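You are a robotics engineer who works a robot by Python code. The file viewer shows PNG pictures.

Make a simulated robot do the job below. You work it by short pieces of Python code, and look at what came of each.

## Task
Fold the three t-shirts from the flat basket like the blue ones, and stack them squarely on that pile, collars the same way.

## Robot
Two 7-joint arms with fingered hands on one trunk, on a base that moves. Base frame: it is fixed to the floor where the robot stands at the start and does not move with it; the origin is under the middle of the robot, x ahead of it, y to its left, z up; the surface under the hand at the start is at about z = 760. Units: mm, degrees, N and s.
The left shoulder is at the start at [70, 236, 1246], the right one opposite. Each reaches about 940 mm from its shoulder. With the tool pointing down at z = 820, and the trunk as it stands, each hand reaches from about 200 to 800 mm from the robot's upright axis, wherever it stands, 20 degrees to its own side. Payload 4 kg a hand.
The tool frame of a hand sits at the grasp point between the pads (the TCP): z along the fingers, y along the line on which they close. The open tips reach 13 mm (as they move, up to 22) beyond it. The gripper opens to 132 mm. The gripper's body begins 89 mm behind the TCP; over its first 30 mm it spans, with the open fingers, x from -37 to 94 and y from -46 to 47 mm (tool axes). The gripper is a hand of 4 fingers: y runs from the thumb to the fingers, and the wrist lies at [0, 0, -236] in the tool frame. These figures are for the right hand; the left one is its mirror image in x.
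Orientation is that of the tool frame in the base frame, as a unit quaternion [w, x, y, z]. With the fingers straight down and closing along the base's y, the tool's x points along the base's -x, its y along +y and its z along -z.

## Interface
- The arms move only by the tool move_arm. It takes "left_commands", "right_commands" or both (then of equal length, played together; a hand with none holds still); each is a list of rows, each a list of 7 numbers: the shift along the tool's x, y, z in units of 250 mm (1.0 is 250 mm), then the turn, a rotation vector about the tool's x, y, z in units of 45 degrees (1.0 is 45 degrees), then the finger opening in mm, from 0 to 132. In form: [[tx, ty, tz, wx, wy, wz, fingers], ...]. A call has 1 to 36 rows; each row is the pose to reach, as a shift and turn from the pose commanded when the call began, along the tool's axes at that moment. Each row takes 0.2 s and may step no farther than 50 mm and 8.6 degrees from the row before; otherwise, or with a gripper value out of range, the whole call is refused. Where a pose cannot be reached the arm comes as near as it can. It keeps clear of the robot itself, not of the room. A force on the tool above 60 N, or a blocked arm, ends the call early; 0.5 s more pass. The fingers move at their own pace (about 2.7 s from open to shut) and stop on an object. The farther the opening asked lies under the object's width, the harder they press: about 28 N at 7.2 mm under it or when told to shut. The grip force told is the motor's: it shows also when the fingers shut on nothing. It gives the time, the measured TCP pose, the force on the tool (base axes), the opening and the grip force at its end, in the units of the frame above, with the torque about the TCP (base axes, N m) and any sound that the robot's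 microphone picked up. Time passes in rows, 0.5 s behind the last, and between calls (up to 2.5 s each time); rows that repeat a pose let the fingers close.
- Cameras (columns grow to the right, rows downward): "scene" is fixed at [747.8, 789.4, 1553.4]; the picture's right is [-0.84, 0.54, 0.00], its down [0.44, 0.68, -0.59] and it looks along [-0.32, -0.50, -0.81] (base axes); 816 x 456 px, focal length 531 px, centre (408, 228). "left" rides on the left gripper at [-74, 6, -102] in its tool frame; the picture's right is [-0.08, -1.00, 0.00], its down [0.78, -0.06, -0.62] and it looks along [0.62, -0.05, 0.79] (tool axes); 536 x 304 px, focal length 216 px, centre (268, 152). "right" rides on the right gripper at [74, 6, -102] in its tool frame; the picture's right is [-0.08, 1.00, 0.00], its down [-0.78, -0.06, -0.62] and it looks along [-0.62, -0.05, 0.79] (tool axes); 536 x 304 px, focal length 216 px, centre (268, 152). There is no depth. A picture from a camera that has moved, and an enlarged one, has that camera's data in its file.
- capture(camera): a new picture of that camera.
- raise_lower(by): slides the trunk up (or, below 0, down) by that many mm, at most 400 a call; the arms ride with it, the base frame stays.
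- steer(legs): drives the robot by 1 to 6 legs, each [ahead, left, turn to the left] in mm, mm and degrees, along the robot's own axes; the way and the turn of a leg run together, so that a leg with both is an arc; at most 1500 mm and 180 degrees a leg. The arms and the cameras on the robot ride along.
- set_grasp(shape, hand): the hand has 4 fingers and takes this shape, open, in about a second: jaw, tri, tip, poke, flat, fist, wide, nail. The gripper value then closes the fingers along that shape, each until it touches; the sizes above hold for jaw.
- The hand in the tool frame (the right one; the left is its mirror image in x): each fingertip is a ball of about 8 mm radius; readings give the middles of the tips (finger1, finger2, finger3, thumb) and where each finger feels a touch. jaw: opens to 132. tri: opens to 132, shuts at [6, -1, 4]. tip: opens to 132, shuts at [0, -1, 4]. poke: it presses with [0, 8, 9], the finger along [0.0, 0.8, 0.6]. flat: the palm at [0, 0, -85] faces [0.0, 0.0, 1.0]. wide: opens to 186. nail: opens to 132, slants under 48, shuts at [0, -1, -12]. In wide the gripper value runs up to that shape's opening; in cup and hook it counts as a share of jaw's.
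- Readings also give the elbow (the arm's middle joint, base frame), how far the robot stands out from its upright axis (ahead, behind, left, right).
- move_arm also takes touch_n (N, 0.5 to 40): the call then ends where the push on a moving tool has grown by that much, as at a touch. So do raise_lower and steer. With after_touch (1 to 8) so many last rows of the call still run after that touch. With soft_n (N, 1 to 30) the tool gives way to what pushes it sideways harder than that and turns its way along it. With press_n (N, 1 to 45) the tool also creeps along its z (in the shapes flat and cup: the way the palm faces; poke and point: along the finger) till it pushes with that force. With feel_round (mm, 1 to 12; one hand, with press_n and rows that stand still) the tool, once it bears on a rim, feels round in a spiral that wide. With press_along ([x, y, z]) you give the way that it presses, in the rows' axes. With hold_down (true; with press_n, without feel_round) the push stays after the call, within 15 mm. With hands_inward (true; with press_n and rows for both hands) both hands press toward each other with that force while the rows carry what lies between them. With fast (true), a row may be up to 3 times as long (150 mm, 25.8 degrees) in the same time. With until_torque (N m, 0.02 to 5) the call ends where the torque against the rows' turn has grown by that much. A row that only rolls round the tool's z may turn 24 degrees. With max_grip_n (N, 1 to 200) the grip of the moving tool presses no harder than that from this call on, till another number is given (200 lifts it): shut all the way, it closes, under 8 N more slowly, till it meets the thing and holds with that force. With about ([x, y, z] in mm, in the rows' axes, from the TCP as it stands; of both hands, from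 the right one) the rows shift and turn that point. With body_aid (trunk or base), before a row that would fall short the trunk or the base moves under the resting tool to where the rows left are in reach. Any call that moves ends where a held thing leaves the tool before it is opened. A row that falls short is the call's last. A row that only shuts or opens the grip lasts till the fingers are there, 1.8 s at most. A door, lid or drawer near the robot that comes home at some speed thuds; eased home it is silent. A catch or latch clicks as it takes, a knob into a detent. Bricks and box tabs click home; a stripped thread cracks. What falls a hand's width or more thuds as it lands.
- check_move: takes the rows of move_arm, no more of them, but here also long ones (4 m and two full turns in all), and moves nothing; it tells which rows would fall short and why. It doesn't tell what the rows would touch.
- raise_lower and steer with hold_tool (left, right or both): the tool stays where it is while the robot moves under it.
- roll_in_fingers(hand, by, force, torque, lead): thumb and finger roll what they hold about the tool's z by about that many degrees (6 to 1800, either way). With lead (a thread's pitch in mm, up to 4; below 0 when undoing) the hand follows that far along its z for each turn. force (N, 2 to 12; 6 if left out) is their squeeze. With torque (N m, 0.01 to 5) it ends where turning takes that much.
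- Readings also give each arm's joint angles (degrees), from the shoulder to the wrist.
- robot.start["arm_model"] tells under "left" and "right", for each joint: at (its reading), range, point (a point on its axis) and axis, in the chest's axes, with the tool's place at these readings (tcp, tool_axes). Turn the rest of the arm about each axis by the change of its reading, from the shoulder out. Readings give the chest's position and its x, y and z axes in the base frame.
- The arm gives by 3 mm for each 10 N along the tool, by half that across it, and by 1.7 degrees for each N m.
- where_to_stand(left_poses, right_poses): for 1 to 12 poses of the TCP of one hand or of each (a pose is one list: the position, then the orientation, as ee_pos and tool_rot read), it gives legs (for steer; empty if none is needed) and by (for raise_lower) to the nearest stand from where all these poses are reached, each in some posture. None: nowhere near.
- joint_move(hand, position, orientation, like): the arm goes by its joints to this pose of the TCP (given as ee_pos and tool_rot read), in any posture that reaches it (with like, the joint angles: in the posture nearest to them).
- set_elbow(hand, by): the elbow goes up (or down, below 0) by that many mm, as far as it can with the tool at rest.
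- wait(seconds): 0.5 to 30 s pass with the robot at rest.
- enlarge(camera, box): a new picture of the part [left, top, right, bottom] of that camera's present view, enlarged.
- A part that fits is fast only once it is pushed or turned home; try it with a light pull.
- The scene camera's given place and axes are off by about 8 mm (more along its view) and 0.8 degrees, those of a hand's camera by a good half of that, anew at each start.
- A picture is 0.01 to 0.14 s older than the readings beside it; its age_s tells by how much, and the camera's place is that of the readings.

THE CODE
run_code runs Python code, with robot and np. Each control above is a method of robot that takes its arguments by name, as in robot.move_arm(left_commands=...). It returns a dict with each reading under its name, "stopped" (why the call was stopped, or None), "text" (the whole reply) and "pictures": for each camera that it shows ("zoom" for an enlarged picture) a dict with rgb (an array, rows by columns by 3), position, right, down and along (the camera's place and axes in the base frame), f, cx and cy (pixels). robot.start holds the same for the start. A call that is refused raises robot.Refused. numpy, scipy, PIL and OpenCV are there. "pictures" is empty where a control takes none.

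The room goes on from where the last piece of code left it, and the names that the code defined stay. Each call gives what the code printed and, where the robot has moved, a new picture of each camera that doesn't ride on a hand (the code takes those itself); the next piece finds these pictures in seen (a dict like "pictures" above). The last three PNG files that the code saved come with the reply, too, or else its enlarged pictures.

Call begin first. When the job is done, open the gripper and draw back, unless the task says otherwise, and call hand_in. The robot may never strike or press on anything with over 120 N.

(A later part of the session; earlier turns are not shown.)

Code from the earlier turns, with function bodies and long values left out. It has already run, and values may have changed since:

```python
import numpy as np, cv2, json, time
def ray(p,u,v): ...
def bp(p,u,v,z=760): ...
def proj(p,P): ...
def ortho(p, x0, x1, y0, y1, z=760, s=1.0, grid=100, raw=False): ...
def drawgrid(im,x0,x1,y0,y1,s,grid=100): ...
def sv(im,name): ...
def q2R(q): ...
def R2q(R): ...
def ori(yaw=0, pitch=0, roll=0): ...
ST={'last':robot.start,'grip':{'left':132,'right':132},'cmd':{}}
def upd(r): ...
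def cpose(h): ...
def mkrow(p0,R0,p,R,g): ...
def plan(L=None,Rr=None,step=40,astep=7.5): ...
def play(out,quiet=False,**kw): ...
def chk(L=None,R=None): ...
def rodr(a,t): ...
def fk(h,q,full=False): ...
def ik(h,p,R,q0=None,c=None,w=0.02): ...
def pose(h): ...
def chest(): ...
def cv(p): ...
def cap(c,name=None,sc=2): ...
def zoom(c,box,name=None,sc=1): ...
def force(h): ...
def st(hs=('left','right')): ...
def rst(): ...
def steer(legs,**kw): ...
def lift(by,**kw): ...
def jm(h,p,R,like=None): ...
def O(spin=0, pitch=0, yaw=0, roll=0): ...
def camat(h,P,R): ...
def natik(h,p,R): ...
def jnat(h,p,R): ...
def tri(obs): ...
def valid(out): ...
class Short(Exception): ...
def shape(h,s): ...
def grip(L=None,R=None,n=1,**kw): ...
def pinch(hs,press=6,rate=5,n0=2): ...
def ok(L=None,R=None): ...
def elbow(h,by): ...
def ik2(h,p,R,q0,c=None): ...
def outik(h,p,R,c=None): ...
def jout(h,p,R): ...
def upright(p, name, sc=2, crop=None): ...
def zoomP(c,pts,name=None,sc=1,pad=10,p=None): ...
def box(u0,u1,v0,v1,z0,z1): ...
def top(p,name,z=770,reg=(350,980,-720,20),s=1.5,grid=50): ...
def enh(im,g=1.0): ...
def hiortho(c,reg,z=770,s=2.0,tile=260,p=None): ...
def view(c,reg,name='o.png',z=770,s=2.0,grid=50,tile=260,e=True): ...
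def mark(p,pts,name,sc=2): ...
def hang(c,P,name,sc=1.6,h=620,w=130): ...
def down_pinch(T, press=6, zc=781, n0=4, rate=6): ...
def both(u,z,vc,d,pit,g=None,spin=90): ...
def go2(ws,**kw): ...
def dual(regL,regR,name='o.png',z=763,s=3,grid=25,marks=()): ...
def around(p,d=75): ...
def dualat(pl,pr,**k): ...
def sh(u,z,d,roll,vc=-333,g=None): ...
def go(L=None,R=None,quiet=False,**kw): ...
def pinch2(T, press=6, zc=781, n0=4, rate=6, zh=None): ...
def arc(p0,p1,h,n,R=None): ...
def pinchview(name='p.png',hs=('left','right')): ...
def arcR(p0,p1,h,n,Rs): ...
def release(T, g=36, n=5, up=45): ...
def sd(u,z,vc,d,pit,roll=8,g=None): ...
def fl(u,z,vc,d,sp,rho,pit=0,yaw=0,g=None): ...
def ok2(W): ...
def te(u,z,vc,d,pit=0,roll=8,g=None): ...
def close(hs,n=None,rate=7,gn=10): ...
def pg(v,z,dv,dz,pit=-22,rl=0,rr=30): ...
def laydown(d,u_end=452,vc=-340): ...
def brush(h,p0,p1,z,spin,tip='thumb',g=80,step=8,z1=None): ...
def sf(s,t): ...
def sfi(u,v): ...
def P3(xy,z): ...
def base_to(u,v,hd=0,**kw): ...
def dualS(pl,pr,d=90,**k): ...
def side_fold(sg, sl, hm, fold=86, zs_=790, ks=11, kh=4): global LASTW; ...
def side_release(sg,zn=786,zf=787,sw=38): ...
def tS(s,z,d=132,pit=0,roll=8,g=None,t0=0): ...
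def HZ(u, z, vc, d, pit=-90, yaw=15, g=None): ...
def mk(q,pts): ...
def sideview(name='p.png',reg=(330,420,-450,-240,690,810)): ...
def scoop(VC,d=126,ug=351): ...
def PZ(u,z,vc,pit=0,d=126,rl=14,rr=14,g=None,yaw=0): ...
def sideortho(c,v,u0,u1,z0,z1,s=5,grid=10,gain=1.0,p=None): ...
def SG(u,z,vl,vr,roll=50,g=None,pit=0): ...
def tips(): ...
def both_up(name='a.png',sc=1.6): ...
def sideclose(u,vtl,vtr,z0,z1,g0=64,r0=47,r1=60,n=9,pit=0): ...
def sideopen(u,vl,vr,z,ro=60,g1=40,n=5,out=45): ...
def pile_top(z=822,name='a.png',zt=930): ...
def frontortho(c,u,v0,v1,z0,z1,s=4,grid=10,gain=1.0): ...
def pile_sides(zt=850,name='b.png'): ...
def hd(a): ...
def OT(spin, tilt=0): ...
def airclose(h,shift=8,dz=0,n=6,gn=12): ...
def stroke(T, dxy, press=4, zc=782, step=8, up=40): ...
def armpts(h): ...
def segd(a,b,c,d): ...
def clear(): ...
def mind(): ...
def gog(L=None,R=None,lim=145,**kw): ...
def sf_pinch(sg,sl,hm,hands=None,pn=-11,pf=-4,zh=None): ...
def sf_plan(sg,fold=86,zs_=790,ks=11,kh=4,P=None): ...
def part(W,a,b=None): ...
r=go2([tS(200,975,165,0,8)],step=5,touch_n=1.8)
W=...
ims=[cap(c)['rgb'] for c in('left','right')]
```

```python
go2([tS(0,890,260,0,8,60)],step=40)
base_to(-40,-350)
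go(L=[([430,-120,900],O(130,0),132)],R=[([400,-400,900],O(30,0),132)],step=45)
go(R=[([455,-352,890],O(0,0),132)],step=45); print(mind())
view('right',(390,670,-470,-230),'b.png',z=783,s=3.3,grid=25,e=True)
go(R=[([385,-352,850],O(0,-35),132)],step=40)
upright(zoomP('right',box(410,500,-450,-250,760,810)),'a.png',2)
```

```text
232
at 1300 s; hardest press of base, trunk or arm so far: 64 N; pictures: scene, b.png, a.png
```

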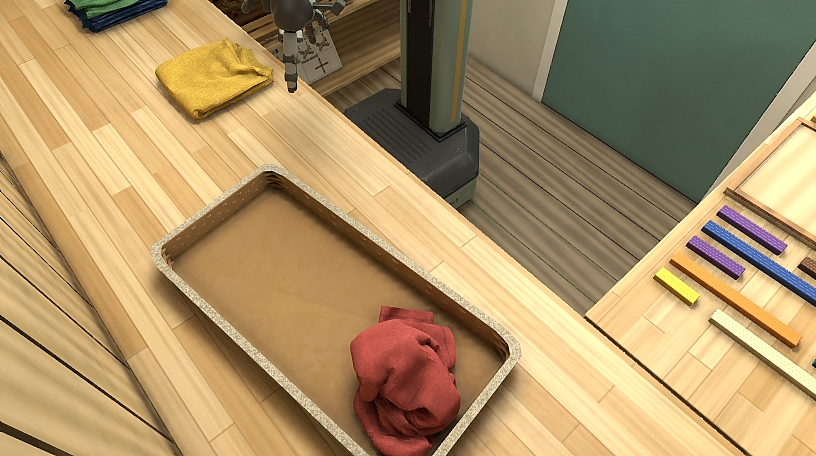

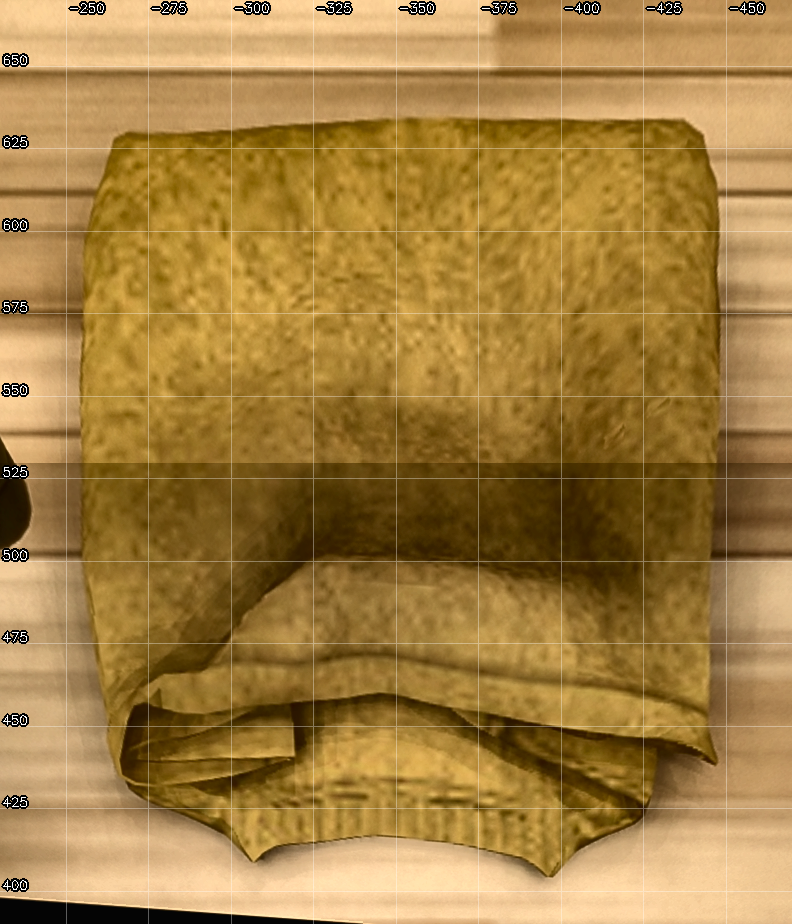

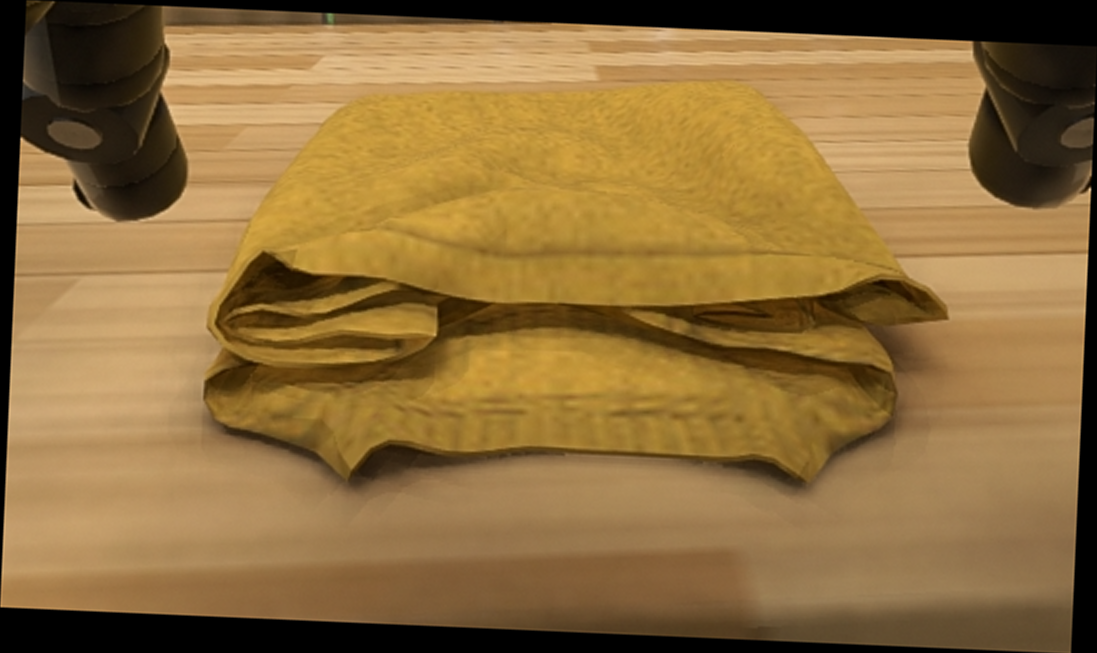

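```python
go(R=[([440,-420,900],O(0,-10),60)],L=[([520,-150,870],O(90,0,0,roll=-20),132)],step=45)
go(L=[([520,-170,812],O(90,0,0,roll=-35),132)],step=35); print(mind())
sv(np.vstack([sideortho('left',-262,400,650,750,830,s=4,gain=1.0),sideortho('left',-350,400,650,750,830,s=4,gain=1.0)]),'a.png')
```

```text
397
at 1303 s; hardest press of base, trunk or arm so far: 64 N; pictures: scene, a.png
```

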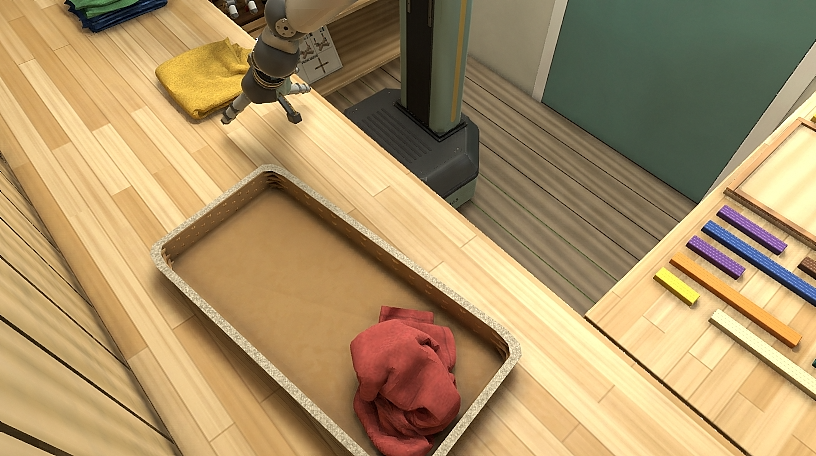

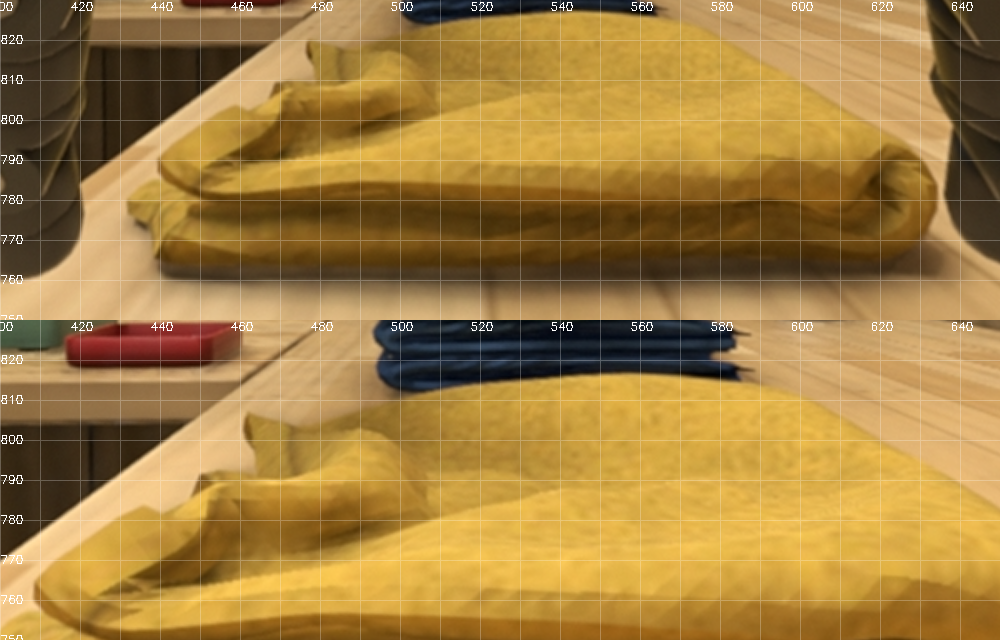

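```python
go(R=[([530,-348,850],O(0,0),34)],step=40); print(mind())
go(R=[([524,-348,806],O(0,0),34),([518,-348,798],O(0,0),34)],step=12)
go(R=[([490,-348,796],O(0,0),34),([468,-348,796],O(0,0),34)],step=6); st()
sv(sideortho('left',-350,400,650,750,830,s=4,gain=1.0),'a.png')
go(R=[([462,-348,830],O(0,0),34),([455,-352,890],O(0,0),132)],step=25)
view('right',(390,670,-470,-230),'b.png',z=788,s=3.3,grid=25,e=True)
```

```text
302
t=1307.7 stopped=None base=[-36,-353,-1.0] chestz=1233
 l p=[520.8, -168.6, 812.0] z=[0.0, -0.57, -0.82] y=[-1.0, 0.0, -0.01] F=[-0.3, 1.1, 0.3] op=131.6 gf=0.1 j=[91, 50, -122, 91, -34, 25, -42] el=[290, 128, 1223]
 r p=[466.3, -345.5, 797.3] z=[0.0, -0.0, -1.0] y=[-0.01, 1.0, -0.0] F=[0.3, 0.1, 0.7] op=34.2 gf=0.0 j=[96, 2, -122, 86, -58, 8, 84] el=[373, -577, 1252]
at 1310 s; hardest press of base, trunk or arm so far: 64 N; pictures: scene, a.png, b.png
```

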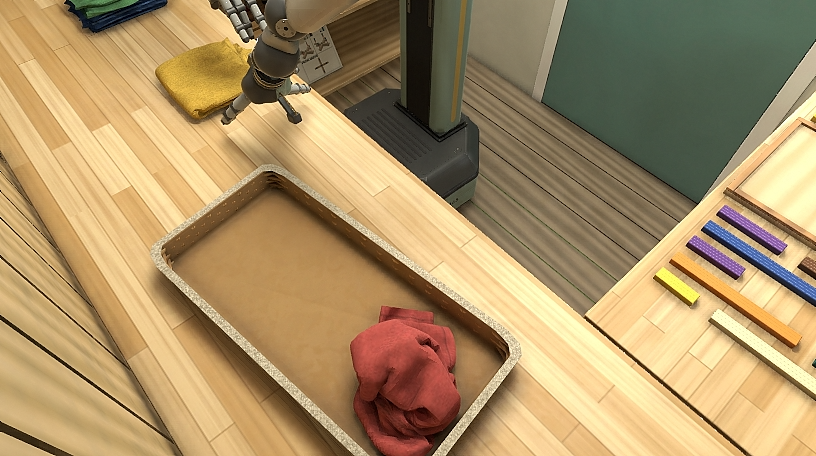

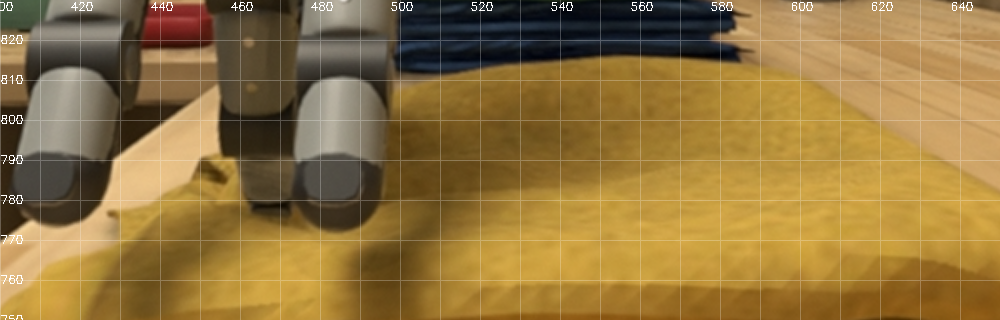

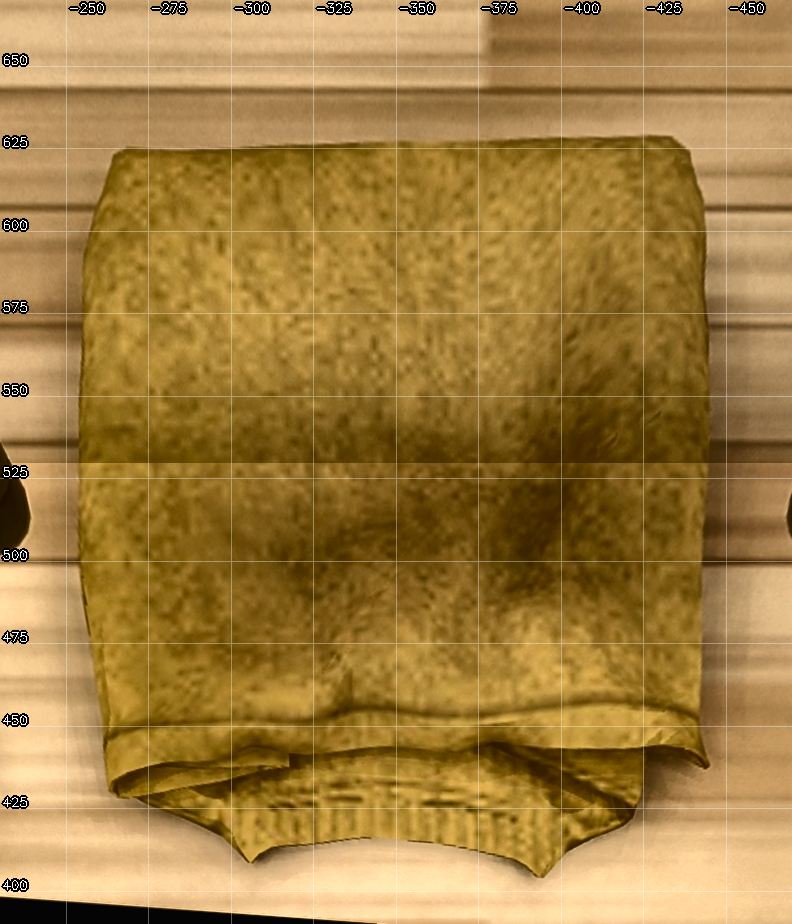

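```python
go(L=[([480,-130,880],O(90,0,0,roll=-15),132)],R=[([380,-380,850],O(0,-35),132)],step=40)
go(R=[([370,-380,815],O(0,-50),132)],step=30); st()
upright(zoomP('right',box(420,470,-455,-255,760,800),pad=4),'a.png',2.2)
```

```text
Traceback (most recent call last):
  File "code227", line 2, in <module>
    go(R=[([370,-380,815],O(0,-50),132)],step=30); st()
    ~~^^^^^^^^^^^^^^^^^^^^^^^^^^^^^^^^^^^^^^^^^^^
  File "code47", line 4, in go
    r=_go(L=L,R=R,quiet=quiet,**kw)
  File "code10", line 8, in go
    raise Short(r['text'].split('\n')[0][:400]+' || '+' '.join(l[:400] for l in r['text'].split('\n')[1:] if 'fall short' in l))
Short: right hand would fall short: row 2 (row 2: joint 2, 5 at its end (1 is at the shoulder); short by 15.0 mm and 6.0 degrees; another posture of the arm reaches the last pose; with body_aid the robot looks for a place from which the rows are in reach) ||
at 1312 s; hardest press of base, trunk or arm so far: 64 N; pictures: scene
```

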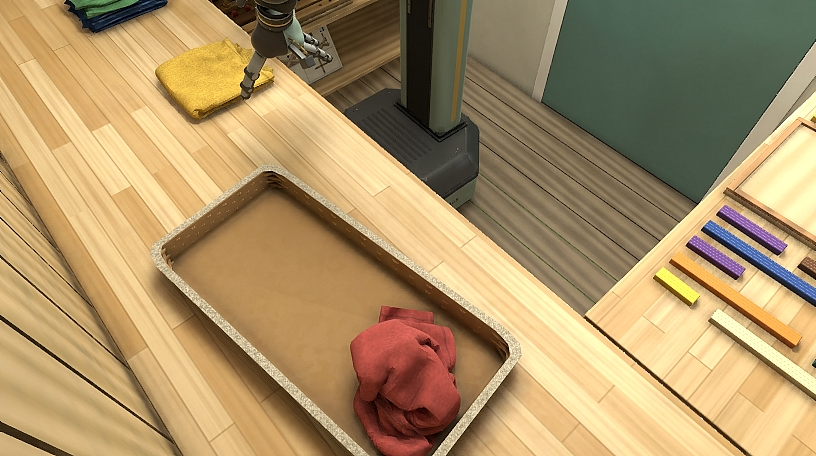

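```python
go(R=[([385,-390,825],O(0,-36),132)],step=30); st()
upright(zoomP('right',box(420,470,-455,-255,760,800),pad=4),'a.png',2.2)
```

```text
t=1312.3 stopped=None base=[-36,-353,-1.0] chestz=1232
 l p=[480.7, -129.3, 880.6] z=[0.0, -0.26, -0.96] y=[-1.0, -0.0, -0.0] F=[0.6, -0.4, 0.0] op=131.6 gf=0.0 j=[108, 51, -123, 107, -56, 13, -33] el=[277, 134, 1285]
 r p=[384.6, -389.7, 825.1] z=[0.59, -0.0, -0.81] y=[-0.0, 1.0, -0.0] F=[0.1, -0.2, -0.5] op=130.6 gf=0.0 j=[102, -10, -132, 126, -74, -42, 137] el=[366, -513, 1281]
at 1312 s; hardest press of base, trunk or arm so far: 64 N; pictures: scene, a.png
```

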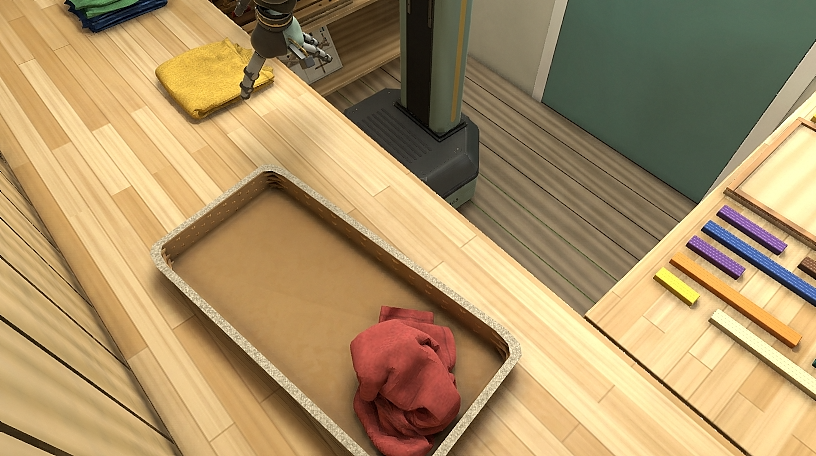

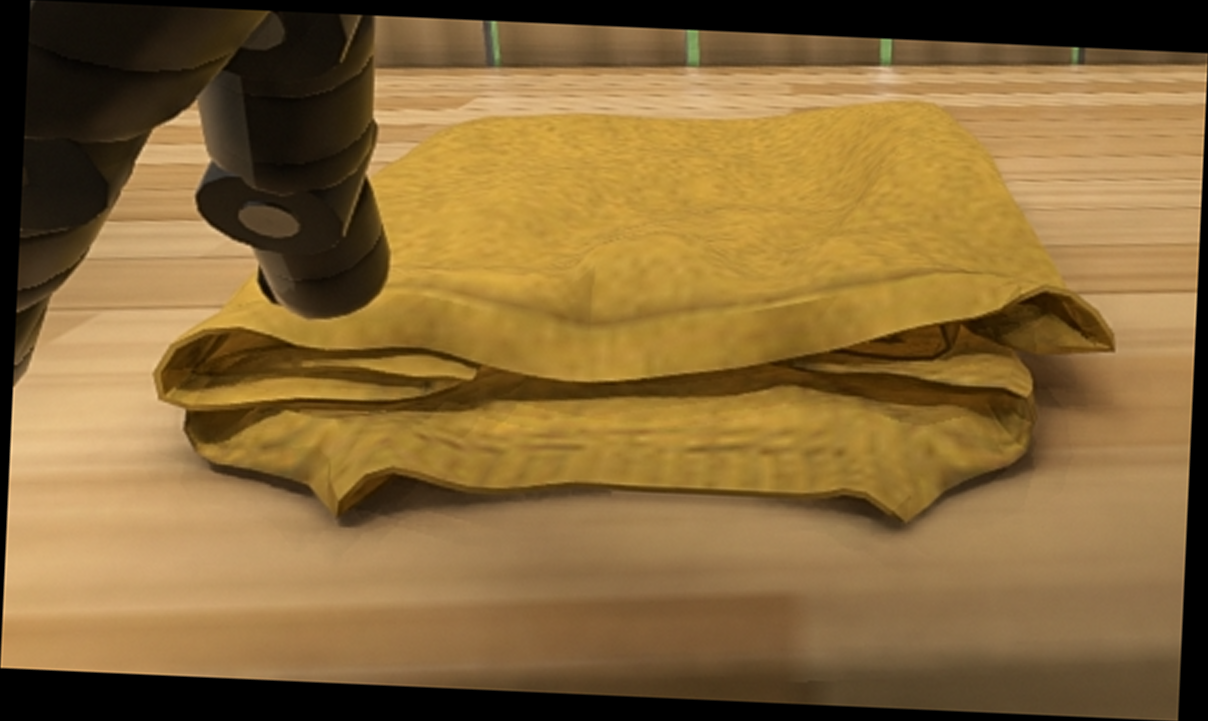

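```python
go(L=[([500,-250,880],O(90,0,0,roll=-10),36)],R=[([450,-430,880],O(45,0),50)],step=40)
go(L=[([500,-287,850],O(90,0,0,roll=-10),36)],R=[([500,-411,850],O(90,0,0,roll=10),36)],step=40); print(mind())
stroke({'left':((500,-287),O(90,0,0,roll=-10),36),'right':((500,-411),O(90,0,0,roll=10),36)},(-66,0),press=3,zc=794,step=7,up=55)
st(); zoom('scene',[130,0,350,150],'b.png',1.3)
dual((320,580,-350,-230),(320,580,-470,-350),z=780,s=3,grid=25,name='a.png')
```

```text
200
left [ 432.9 -287.5  784.3] [ 1.1 -0.3  2.3]
right [ 434.4 -407.3  783.6] [0.4 0.2 0.9]
t=1323.2 stopped=None base=[-36,-353,-1.0] chestz=1234
 l p=[433.3, -288.1, 839.3] z=[-0.0, -0.18, -0.98] y=[-1.0, 0.01, 0.0] F=[-0.6, -0.3, 0.4] op=36.3 gf=0.1 j=[98, 28, -116, 110, -56, 0, -9] el=[358, 17, 1267]
 r p=[433.6, -405.7, 839.1] z=[-0.0, 0.17, -0.99] y=[-1.0, -0.0, 0.0] F=[0.4, 0.4, 0.1] op=36.5 gf=0.1 j=[103, 21, -124, 108, -49, 4, -7] el=[355, -693, 1295]
at 1323 s; hardest press of base, trunk or arm so far: 64 N; pictures: scene, b.png, a.png
```

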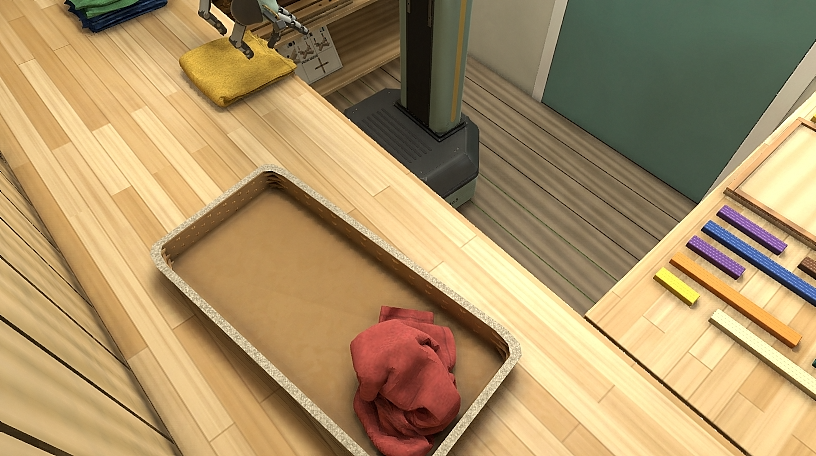

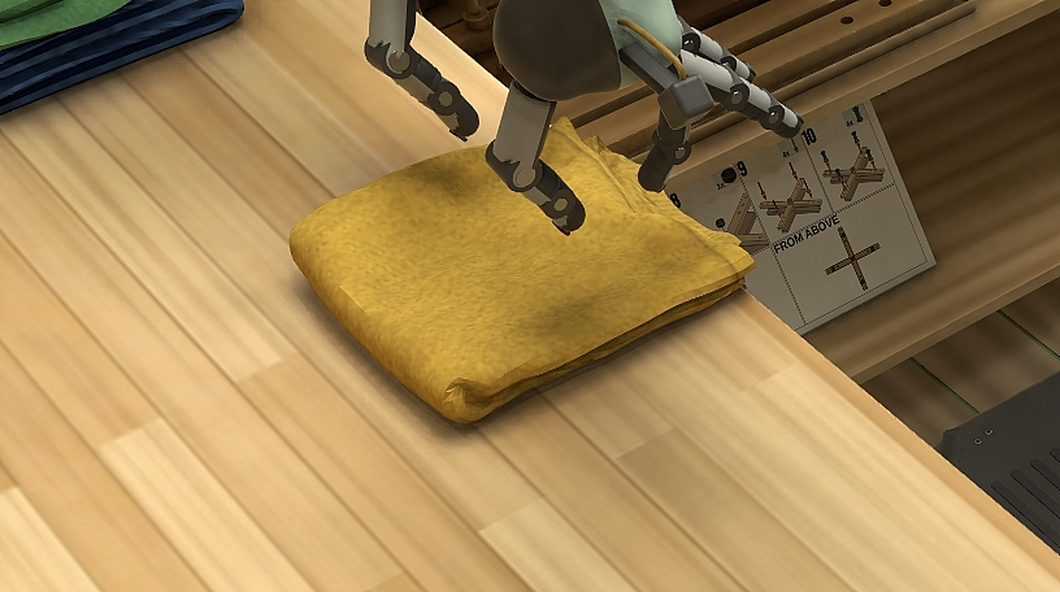

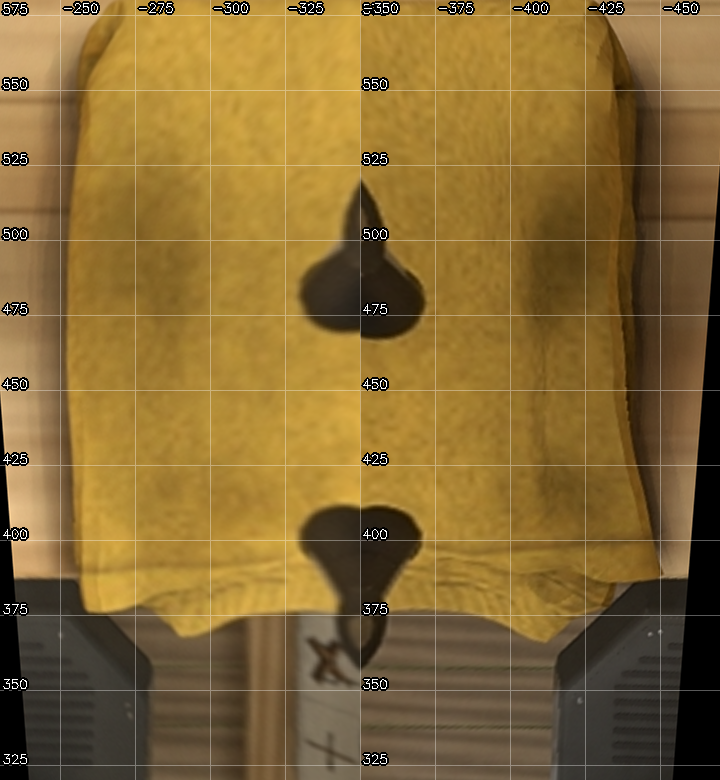

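```python
stroke({'left':((462,-287),O(90,0,0,roll=-10),36),'right':((462,-411),O(90,0,0,roll=10),36)},(-36,0),press=3,zc=788,step=6,up=55)
st(); zoom('scene',[130,0,350,150],'b.png',1.3)
dual((320,580,-350,-230),(320,580,-470,-350),z=780,s=3,grid=25,name='a.png')
```

```text
left [ 427.5 -288.3  785.3] [ 0.7 -0.   1.4]
right [ 427.1 -409.3  785.8] [ 0.5 -0.4  1.4]
t=1329.9 stopped=None base=[-36,-353,-1.0] chestz=1241
 l p=[426.7, -287.2, 838.2] z=[-0.01, -0.17, -0.99] y=[-1.0, -0.01, 0.01] F=[0.4, -0.4, 0.0] op=36.9 gf=0.1 j=[96, 28, -115, 110, -58, -1, -9] el=[361, 17, 1262]
 r p=[428.1, -411.0, 838.3] z=[0.0, 0.17, -0.98] y=[-1.0, 0.01, 0.0] F=[-0.3, 1.2, 0.2] op=36.5 gf=0.1 j=[102, 22, -124, 109, -49, 3, -6] el=[357, -696, 1293]
at 1330 s; hardest press of base, trunk or arm so far: 64 N; pictures: scene, b.png, a.png
```

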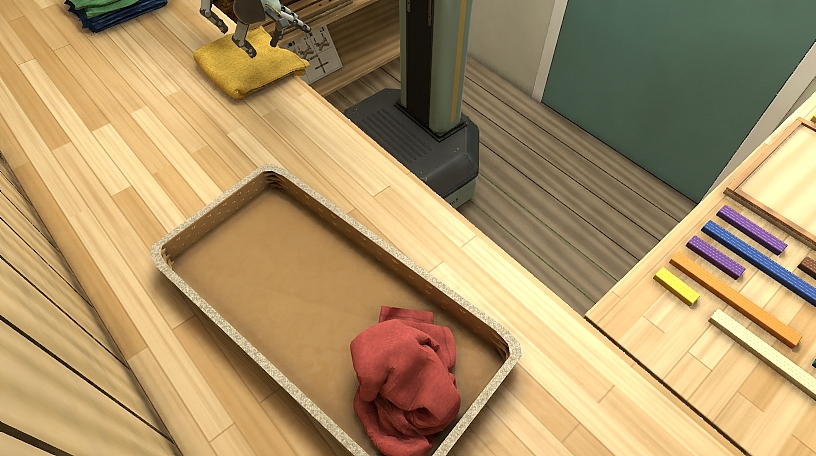

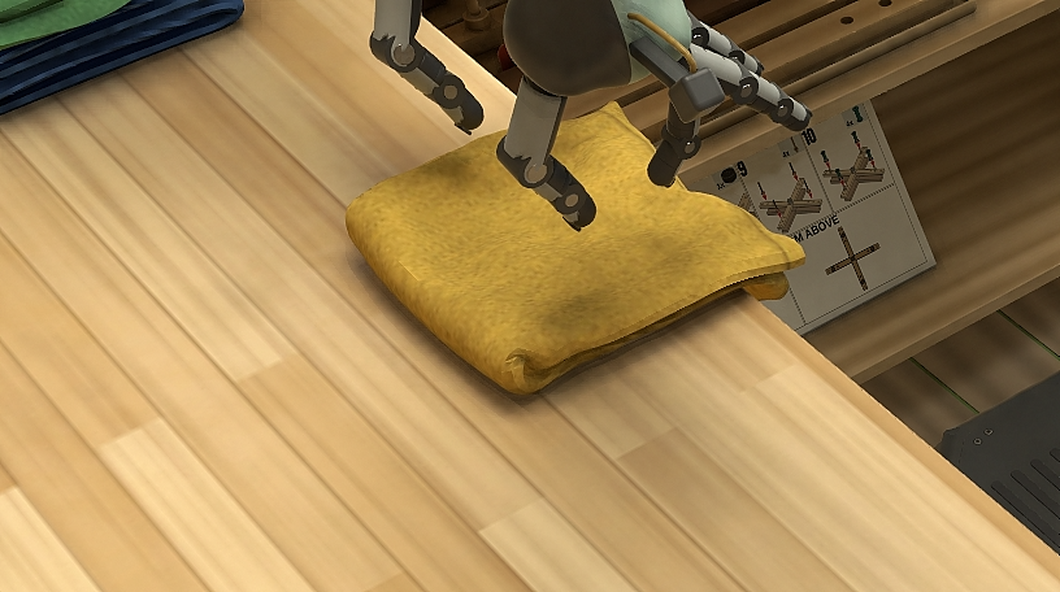

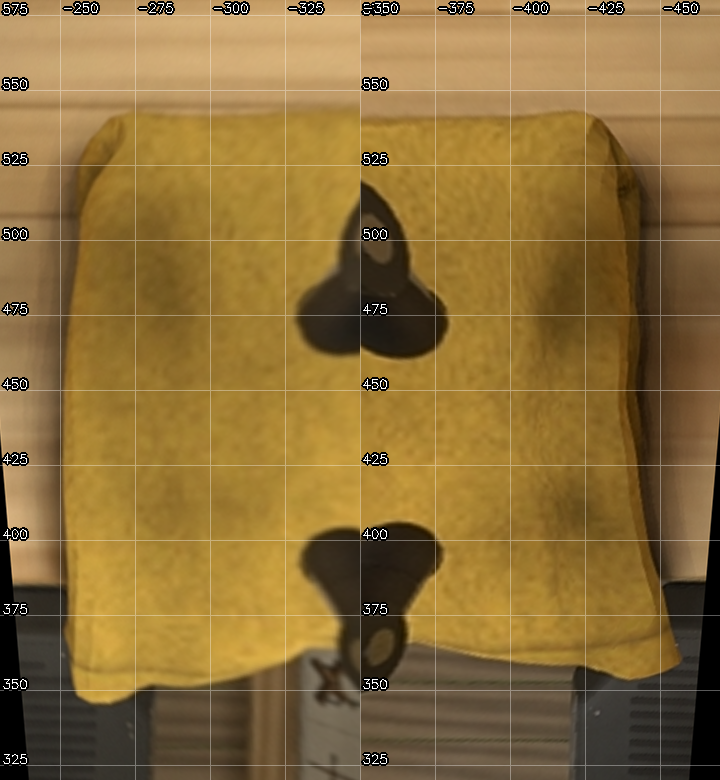

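```python
VC=-346
go2([HZ(500,950,VC,260,-35,8,70)],step=40)
base_to(-300,VC); lift(1166-ST['last']['chest position'][2]); st()
W=[HZ(270,800,VC,200,-70,12,70),HZ(270,765,VC,130,-90,15,70)]
print(ok2(W)); go2(W,step=35); st(); print(mind())
sideview('a.png')
```

```text
t=1335.8 stopped=None base=[-301,-341,-1.4] chestz=1164
 l p=[230.1, -208.7, 876.5] z=[0.56, -0.13, -0.82] y=[-0.82, -0.0, -0.57] F=[0.2, 0.3, 0.1] op=69.2 gf=0.1 j=[109, 42, -118, 131, -59, -32, -8] el=[41, 101, 1242]
 r p=[233.3, -469.8, 875.2] z=[0.57, 0.14, -0.81] y=[-0.82, 0.0, -0.57] F=[0.3, -0.3, -0.9] op=68.9 gf=0.1 j=[114, 35, -125, 128, -51, -30, -8] el=[35, -763, 1273]
ok
t=1338.9 stopped=None base=[-301,-341,-1.4] chestz=1164
 l p=[270.3, -280.8, 763.1] z=[0.97, -0.25, -0.01] y=[-0.0, 0.0, -1.0] F=[-1.0, 0.3, -0.1] op=69.2 gf=0.1 j=[46, 28, -121, 92, 84, -31, -138] el=[-8, 23, 933]
 r p=[268.9, -411.0, 764.5] z=[0.96, 0.26, -0.01] y=[-0.01, -0.0, -1.0] F=[0.1, 0.4, 0.1] op=69.4 gf=0.1 j=[50, 26, -126, 91, 84, -32, -135] el=[-6, -712, 943]
243
at 1339 s; hardest press of base, trunk or arm so far: 64 N; pictures: scene, a.png
```

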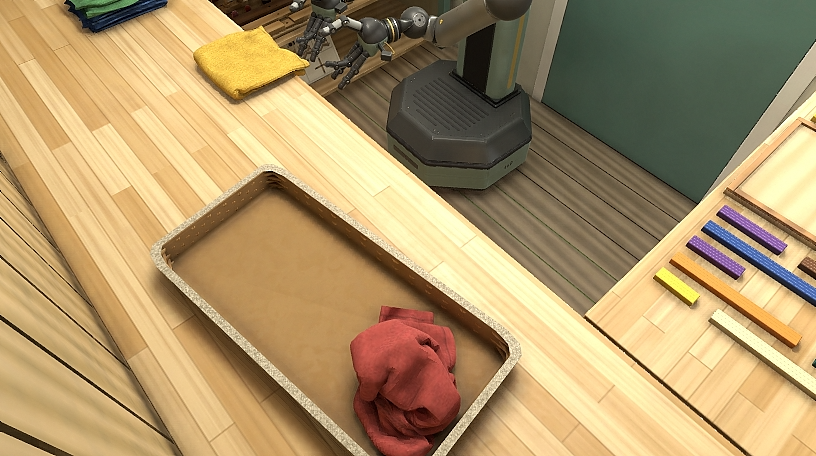

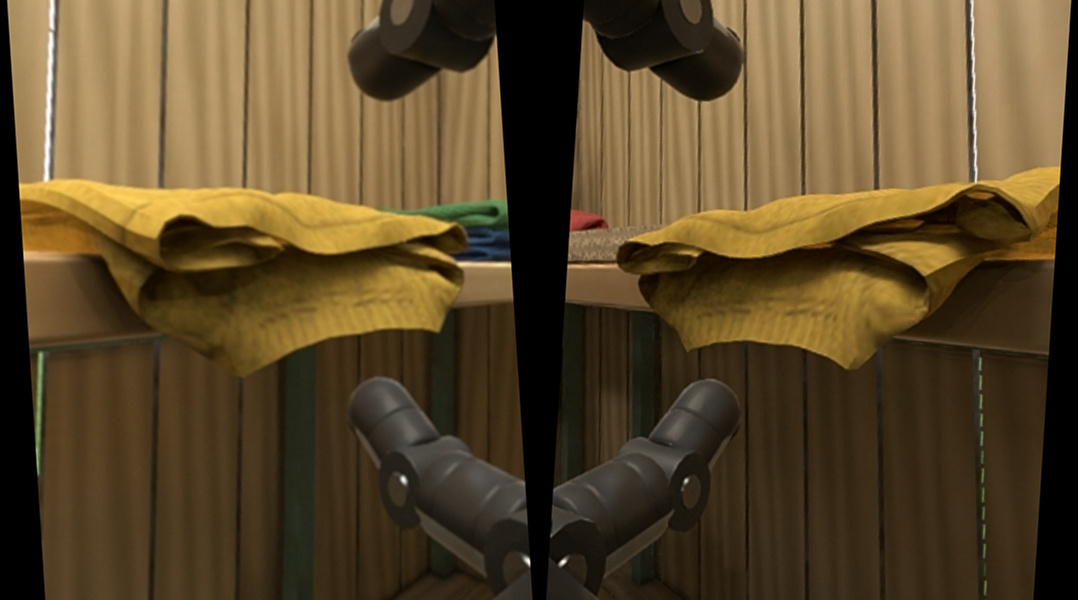

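```python
ql=upright(zoomP('left',box(330,420,-460,-240,690,810),pad=3),None,1.8); qr=upright(zoomP('right',box(330,420,-460,-240,690,810),pad=3),None,1.8)
print(ql['rgb'].shape,qr['rgb'].shape)
h=min(ql['rgb'].shape[0],qr['rgb'].shape[0])
sv(ql['rgb'],'a.png'); sv(qr['rgb'],'b.png')
```

```text
(997, 607, 3) (997, 607, 3)
at 1339 s; hardest press of base, trunk or arm so far: 64 N; pictures: a.png, b.png
```

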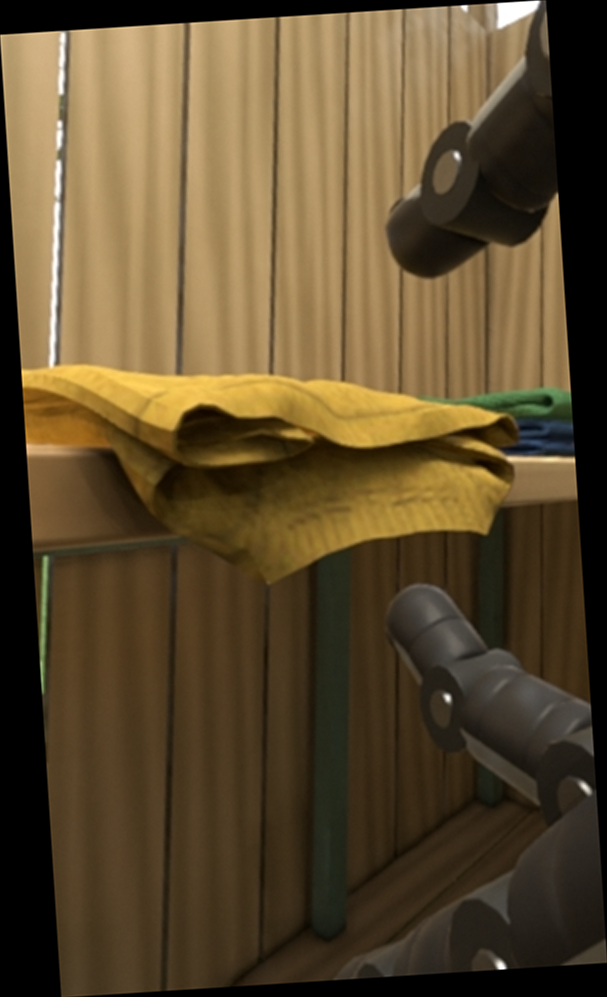

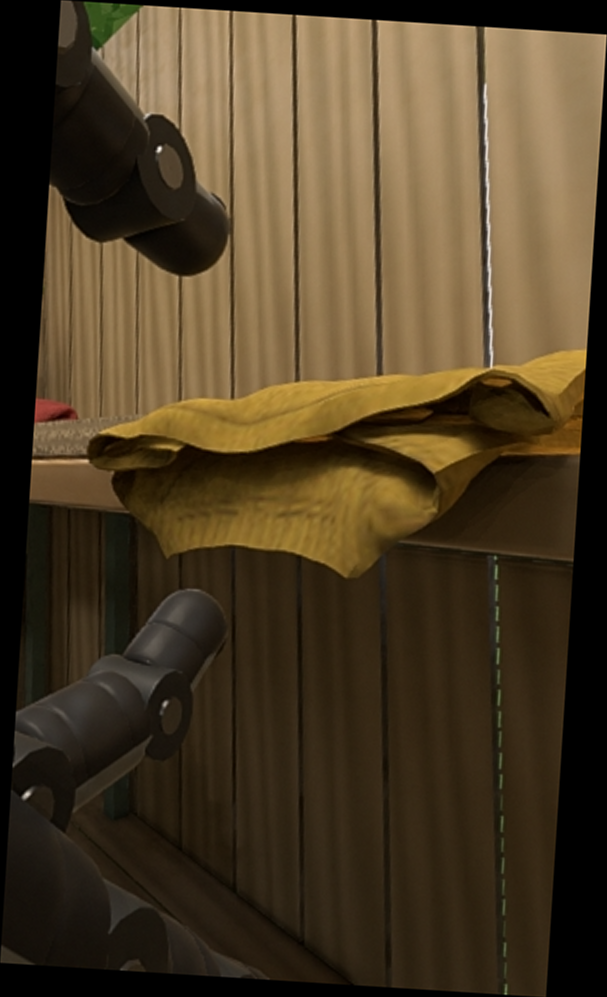

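```python
for n,a,b in [('collar L',(269,584),(167,557)),('collar R',(488,533),(350,578)),('hem L',(177,438),(88,452)),('hem R',(518,435),(556,425)),('shoulder L',(155,500),(112,485)),('shoulder R',(514,470),(440,495)),('hem mid',(352,446),(240,452))]:
    X,e=tri([(ql,*a),(qr,*b)]); print(n,np.round(X),e)
```

```text
collar L [ 355. -304.  720.] [[0.1, 0.8], [0.1, -0.6]]
collar R [ 339. -405.  728.] [[0.3, 1.5], [0.3, -2.4]]
hem L [ 340. -264.  766.] [[0.0, 0.2], [-0.0, -0.1]]
hem R [ 353. -452.  771.] [[-0.3, 5.7], [-0.9, -12.7]]
shoulder L [ 353. -265.  750.] [[0.0, -1.2], [-0.0, 0.6]]
shoulder R [ 341. -430.  754.] [[0.2, 5.1], [-0.1, -9.7]]
hem mid [ 360. -343.  765.] [[-0.1, 2.2], [-0.1, -2.2]]
at 1339 s; hardest press of base, trunk or arm so far: 64 N; pictures: none, as the robot has not moved
```

```python
VC=-347
W=[HZ(300,748,VC,126,-90,15,86),HZ(345,748,VC,126,-90,15,86),HZ(378,748,VC,126,-90,15,86)]
print(ok2(W)); go2(W,step=16); st(); print(mind())
sideview('a.png',reg=(340,420,-450,-240,680,815))
```

```text
ok
t=1341.2 stopped=None base=[-301,-341,-1.4] chestz=1164
 l p=[377.1, -285.6, 748.6] z=[0.97, -0.25, -0.01] y=[-0.0, 0.0, -1.0] F=[0.2, -0.4, 0.1] op=83.8 gf=0.0 j=[45, 24, -107, 74, 62, -26, -122] el=[2, 4, 928]
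 r p=[378.2, -409.0, 748.1] z=[0.96, 0.26, -0.0] y=[-0.0, 0.0, -1.0] F=[-0.6, -0.1, 0.5] op=83.7 gf=0.1 j=[47, 24, -108, 73, 61, -24, -120] el=[-6, -693, 933]
237
at 1341 s; hardest press of base, trunk or arm so far: 64 N; pictures: scene, a.png
```

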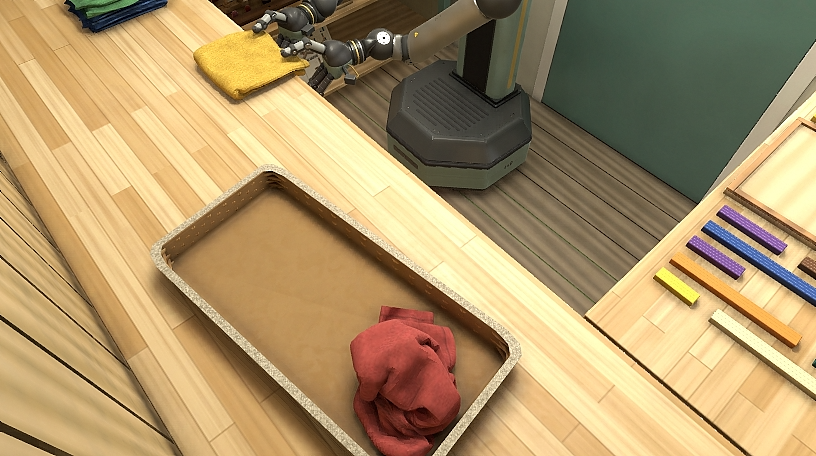

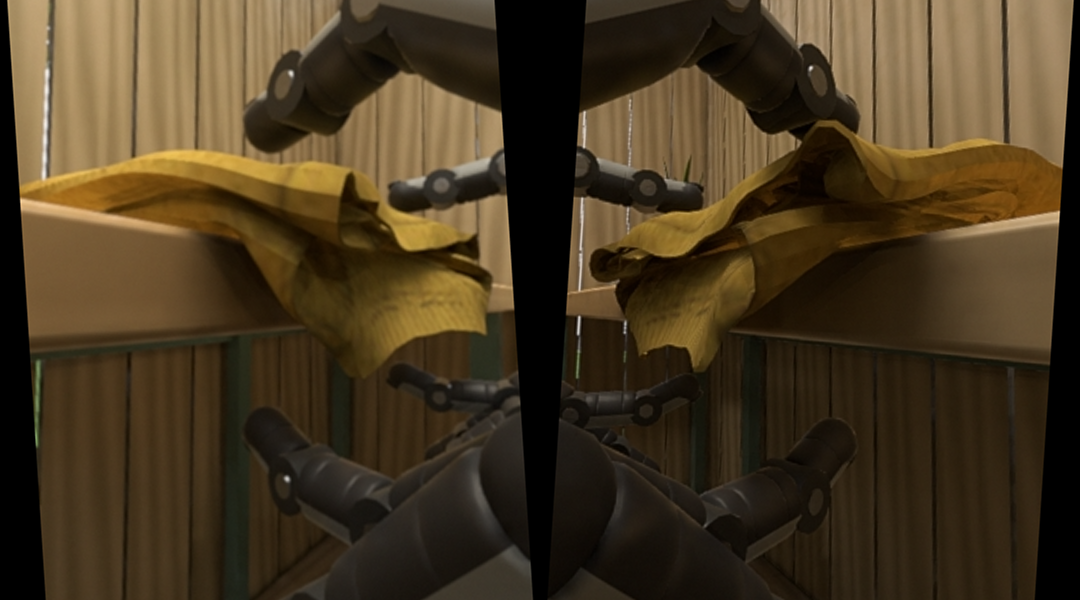

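```python
go2([HZ(378,736,VC,126,-90,15,86),HZ(377,727,VC,126,-90,15,86)],step=6); st()
go2([HZ(361,726,VC,126,-90,15,86)],step=5); st()
def scoop2(VC,u0=361,ug=352,d=126):
    ks=[(0,731,86),(0,737,86),(.05,741,76),(.1,745,66),(.25,750,56),(.45,754,46),(.65,758,36),(.85,762,26),(1,765,17),(1,767,8),(1,767,0),(1,767,0),(1,767,0),(1,767,0)]
    return go2([HZ(u0+(ug-u0)*f,z,VC,d,-90,15,g) for f,z,g in ks],check=False,max_grip_n=15)
scoop2(VC); st(); tips()
sideview('a.png',reg=(330,410,-450,-240,700,815))
zoom('scene',[150,0,370,130],'b.png',1.3)
```

```text
t=1342.4 stopped=None base=[-301,-341,-1.4] chestz=1164
 l p=[377.2, -283.8, 727.8] z=[0.97, -0.25, -0.01] y=[-0.0, 0.0, -1.0] F=[0.8, 0.7, 0.1] op=83.9 gf=0.1 j=[43, 23, -107, 69, 62, -24, -120] el=[-5, -8, 920]
 r p=[377.3, -407.6, 726.0] z=[0.96, 0.26, -0.0] y=[-0.0, 0.0, -1.0] F=[-0.8, 0.0, 1.8] op=83.8 gf=0.0 j=[44, 21, -108, 67, 61, -22, -118] el=[-13, -684, 920]
t=1343.7 stopped=None base=[-301,-341,-1.4] chestz=1164
 l p=[361.2, -284.3, 725.7] z=[0.97, -0.26, -0.01] y=[-0.01, 0.0, -1.0] F=[-0.6, 0.7, 0.2] op=84.4 gf=0.1 j=[42, 23, -107, 71, 65, -24, -122] el=[-12, -2, 916]
 r p=[363.1, -408.9, 725.1] z=[0.96, 0.26, -0.0] y=[-0.01, 0.0, -1.0] F=[0.3, -0.0, 0.8] op=85.9 gf=0.1 j=[44, 22, -109, 70, 63, -22, -120] el=[-22, -684, 918]
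t=1347.4 stopped=None base=[-301,-341,-1.4] chestz=1164
 l p=[351.7, -283.3, 766.7] z=[0.97, -0.25, -0.01] y=[-0.01, 0.0, -1.0] F=[0.7, -0.4, -0.3] op=10.1 gf=14.8 j=[46, 28, -109, 83, 67, -28, -128] el=[-5, 21, 933]
 r p=[352.0, -410.3, 766.2] z=[0.96, 0.26, -0.0] y=[-0.01, 0.0, -1.0] F=[-0.1, 0.1, 0.0] op=10.8 gf=14.9 j=[47, 27, -110, 81, 64, -27, -126] el=[-11, -713, 938]
left [[-23.0, 90.0, -2.0], [0.0, 9.0, 4.0], [23.0, 84.0, 1.0], [0.0, -12.0, 2.0]]
right [[24.0, 85.0, 2.0], [-0.0, 10.0, 3.0], [-23.0, 86.0, 0.0], [-0.0, -12.0, 3.0]]
at 1347 s; hardest press of base, trunk or arm so far: 64 N; pictures: scene, a.png, b.png
```

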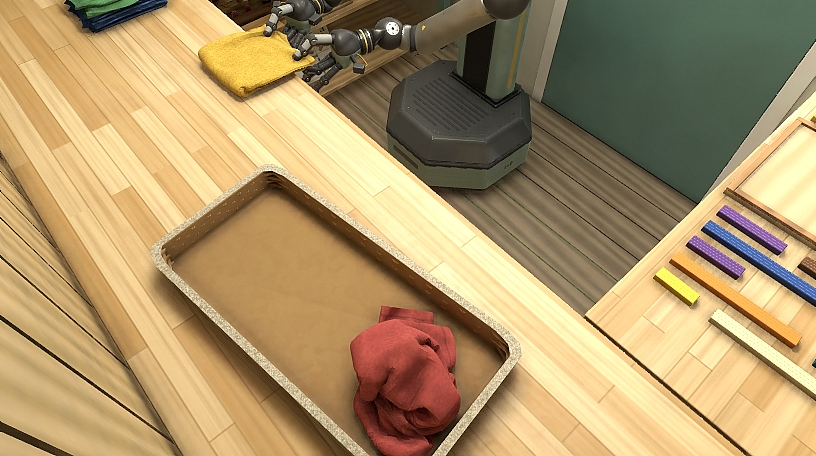

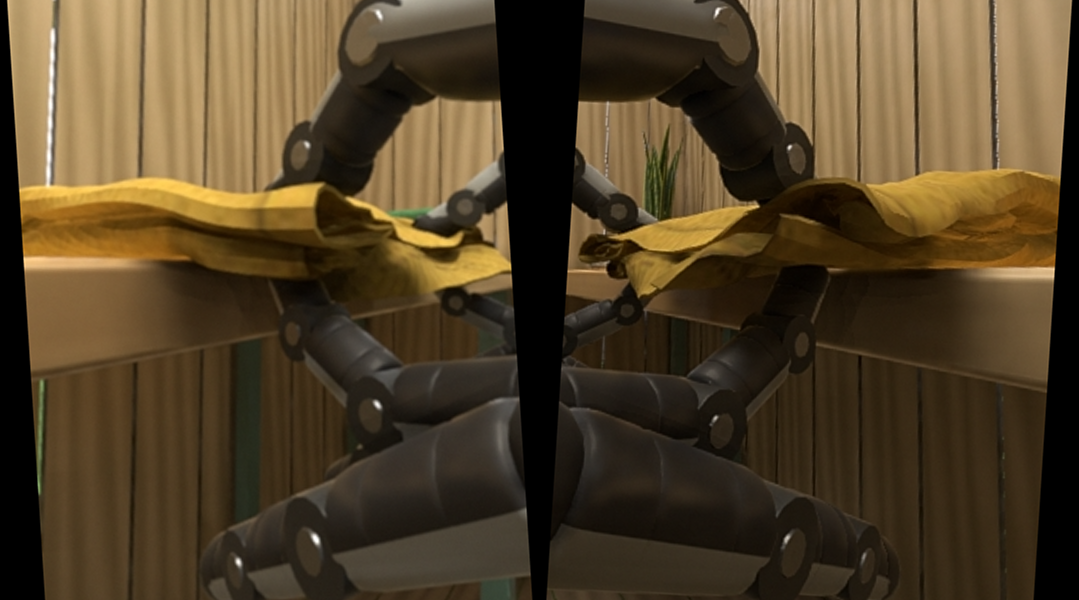

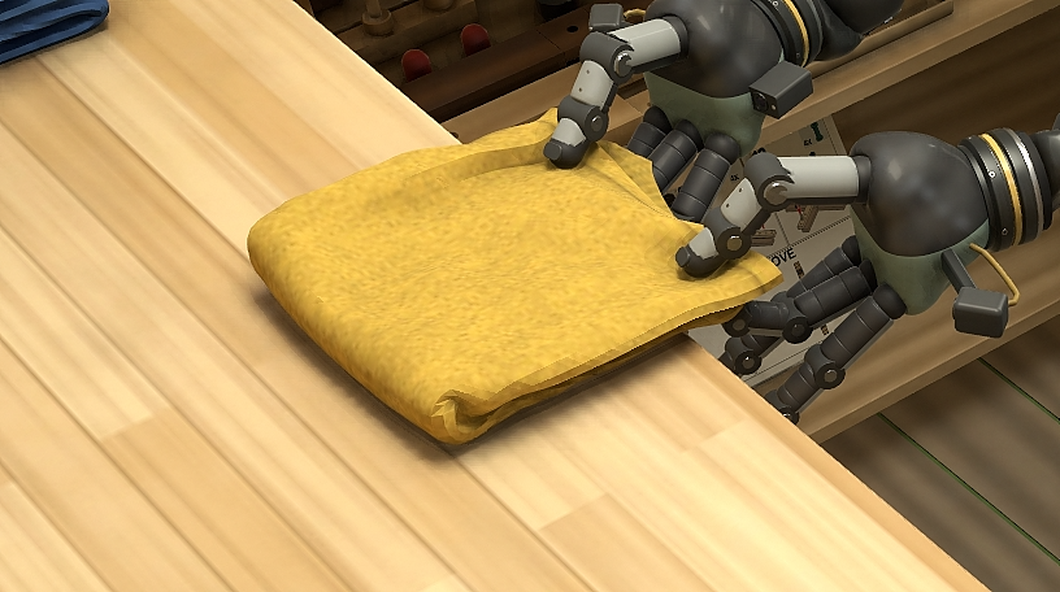

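```python
W=[HZ(351,800,VC,126,-90,15),HZ(358,870,VC,126,-80,15),HZ(410,935,VC,126,-55,15),HZ(445,1000,VC,126,-30,14)]
print(ok2(W)); go2(W,step=18); st(); print(mind())
zoom('scene',[130,0,370,140],'b.png',1.3)
ims=[cap(c)['rgb'] for c in('left','right')]
sv(cv2.resize(cv2.rotate(np.vstack(ims),cv2.ROTATE_180),None,fx=1.5,fy=1.5,interpolation=cv2.INTER_CUBIC),'a.png')
```

```text
ok
t=1351.8 stopped=None base=[-301,-341,-1.4] chestz=1173
 l p=[443.5, -282.8, 999.6] z=[0.49, -0.24, -0.84] y=[-0.87, -0.0, -0.5] F=[-0.5, -0.3, -1.3] op=10.0 gf=14.6 j=[86, 21, -64, 70, -80, -24, -52] el=[111, -14, 1166]
 r p=[445.6, -409.3, 999.6] z=[0.48, 0.24, -0.84] y=[-0.87, -0.0, -0.5] F=[0.2, 0.2, -0.4] op=8.2 gf=14.8 j=[88, 19, -66, 67, -78, -21, -54] el=[98, -668, 1173]
233
at 1352 s; hardest press of base, trunk or arm so far: 64 N; pictures: scene, b.png, a.png
```

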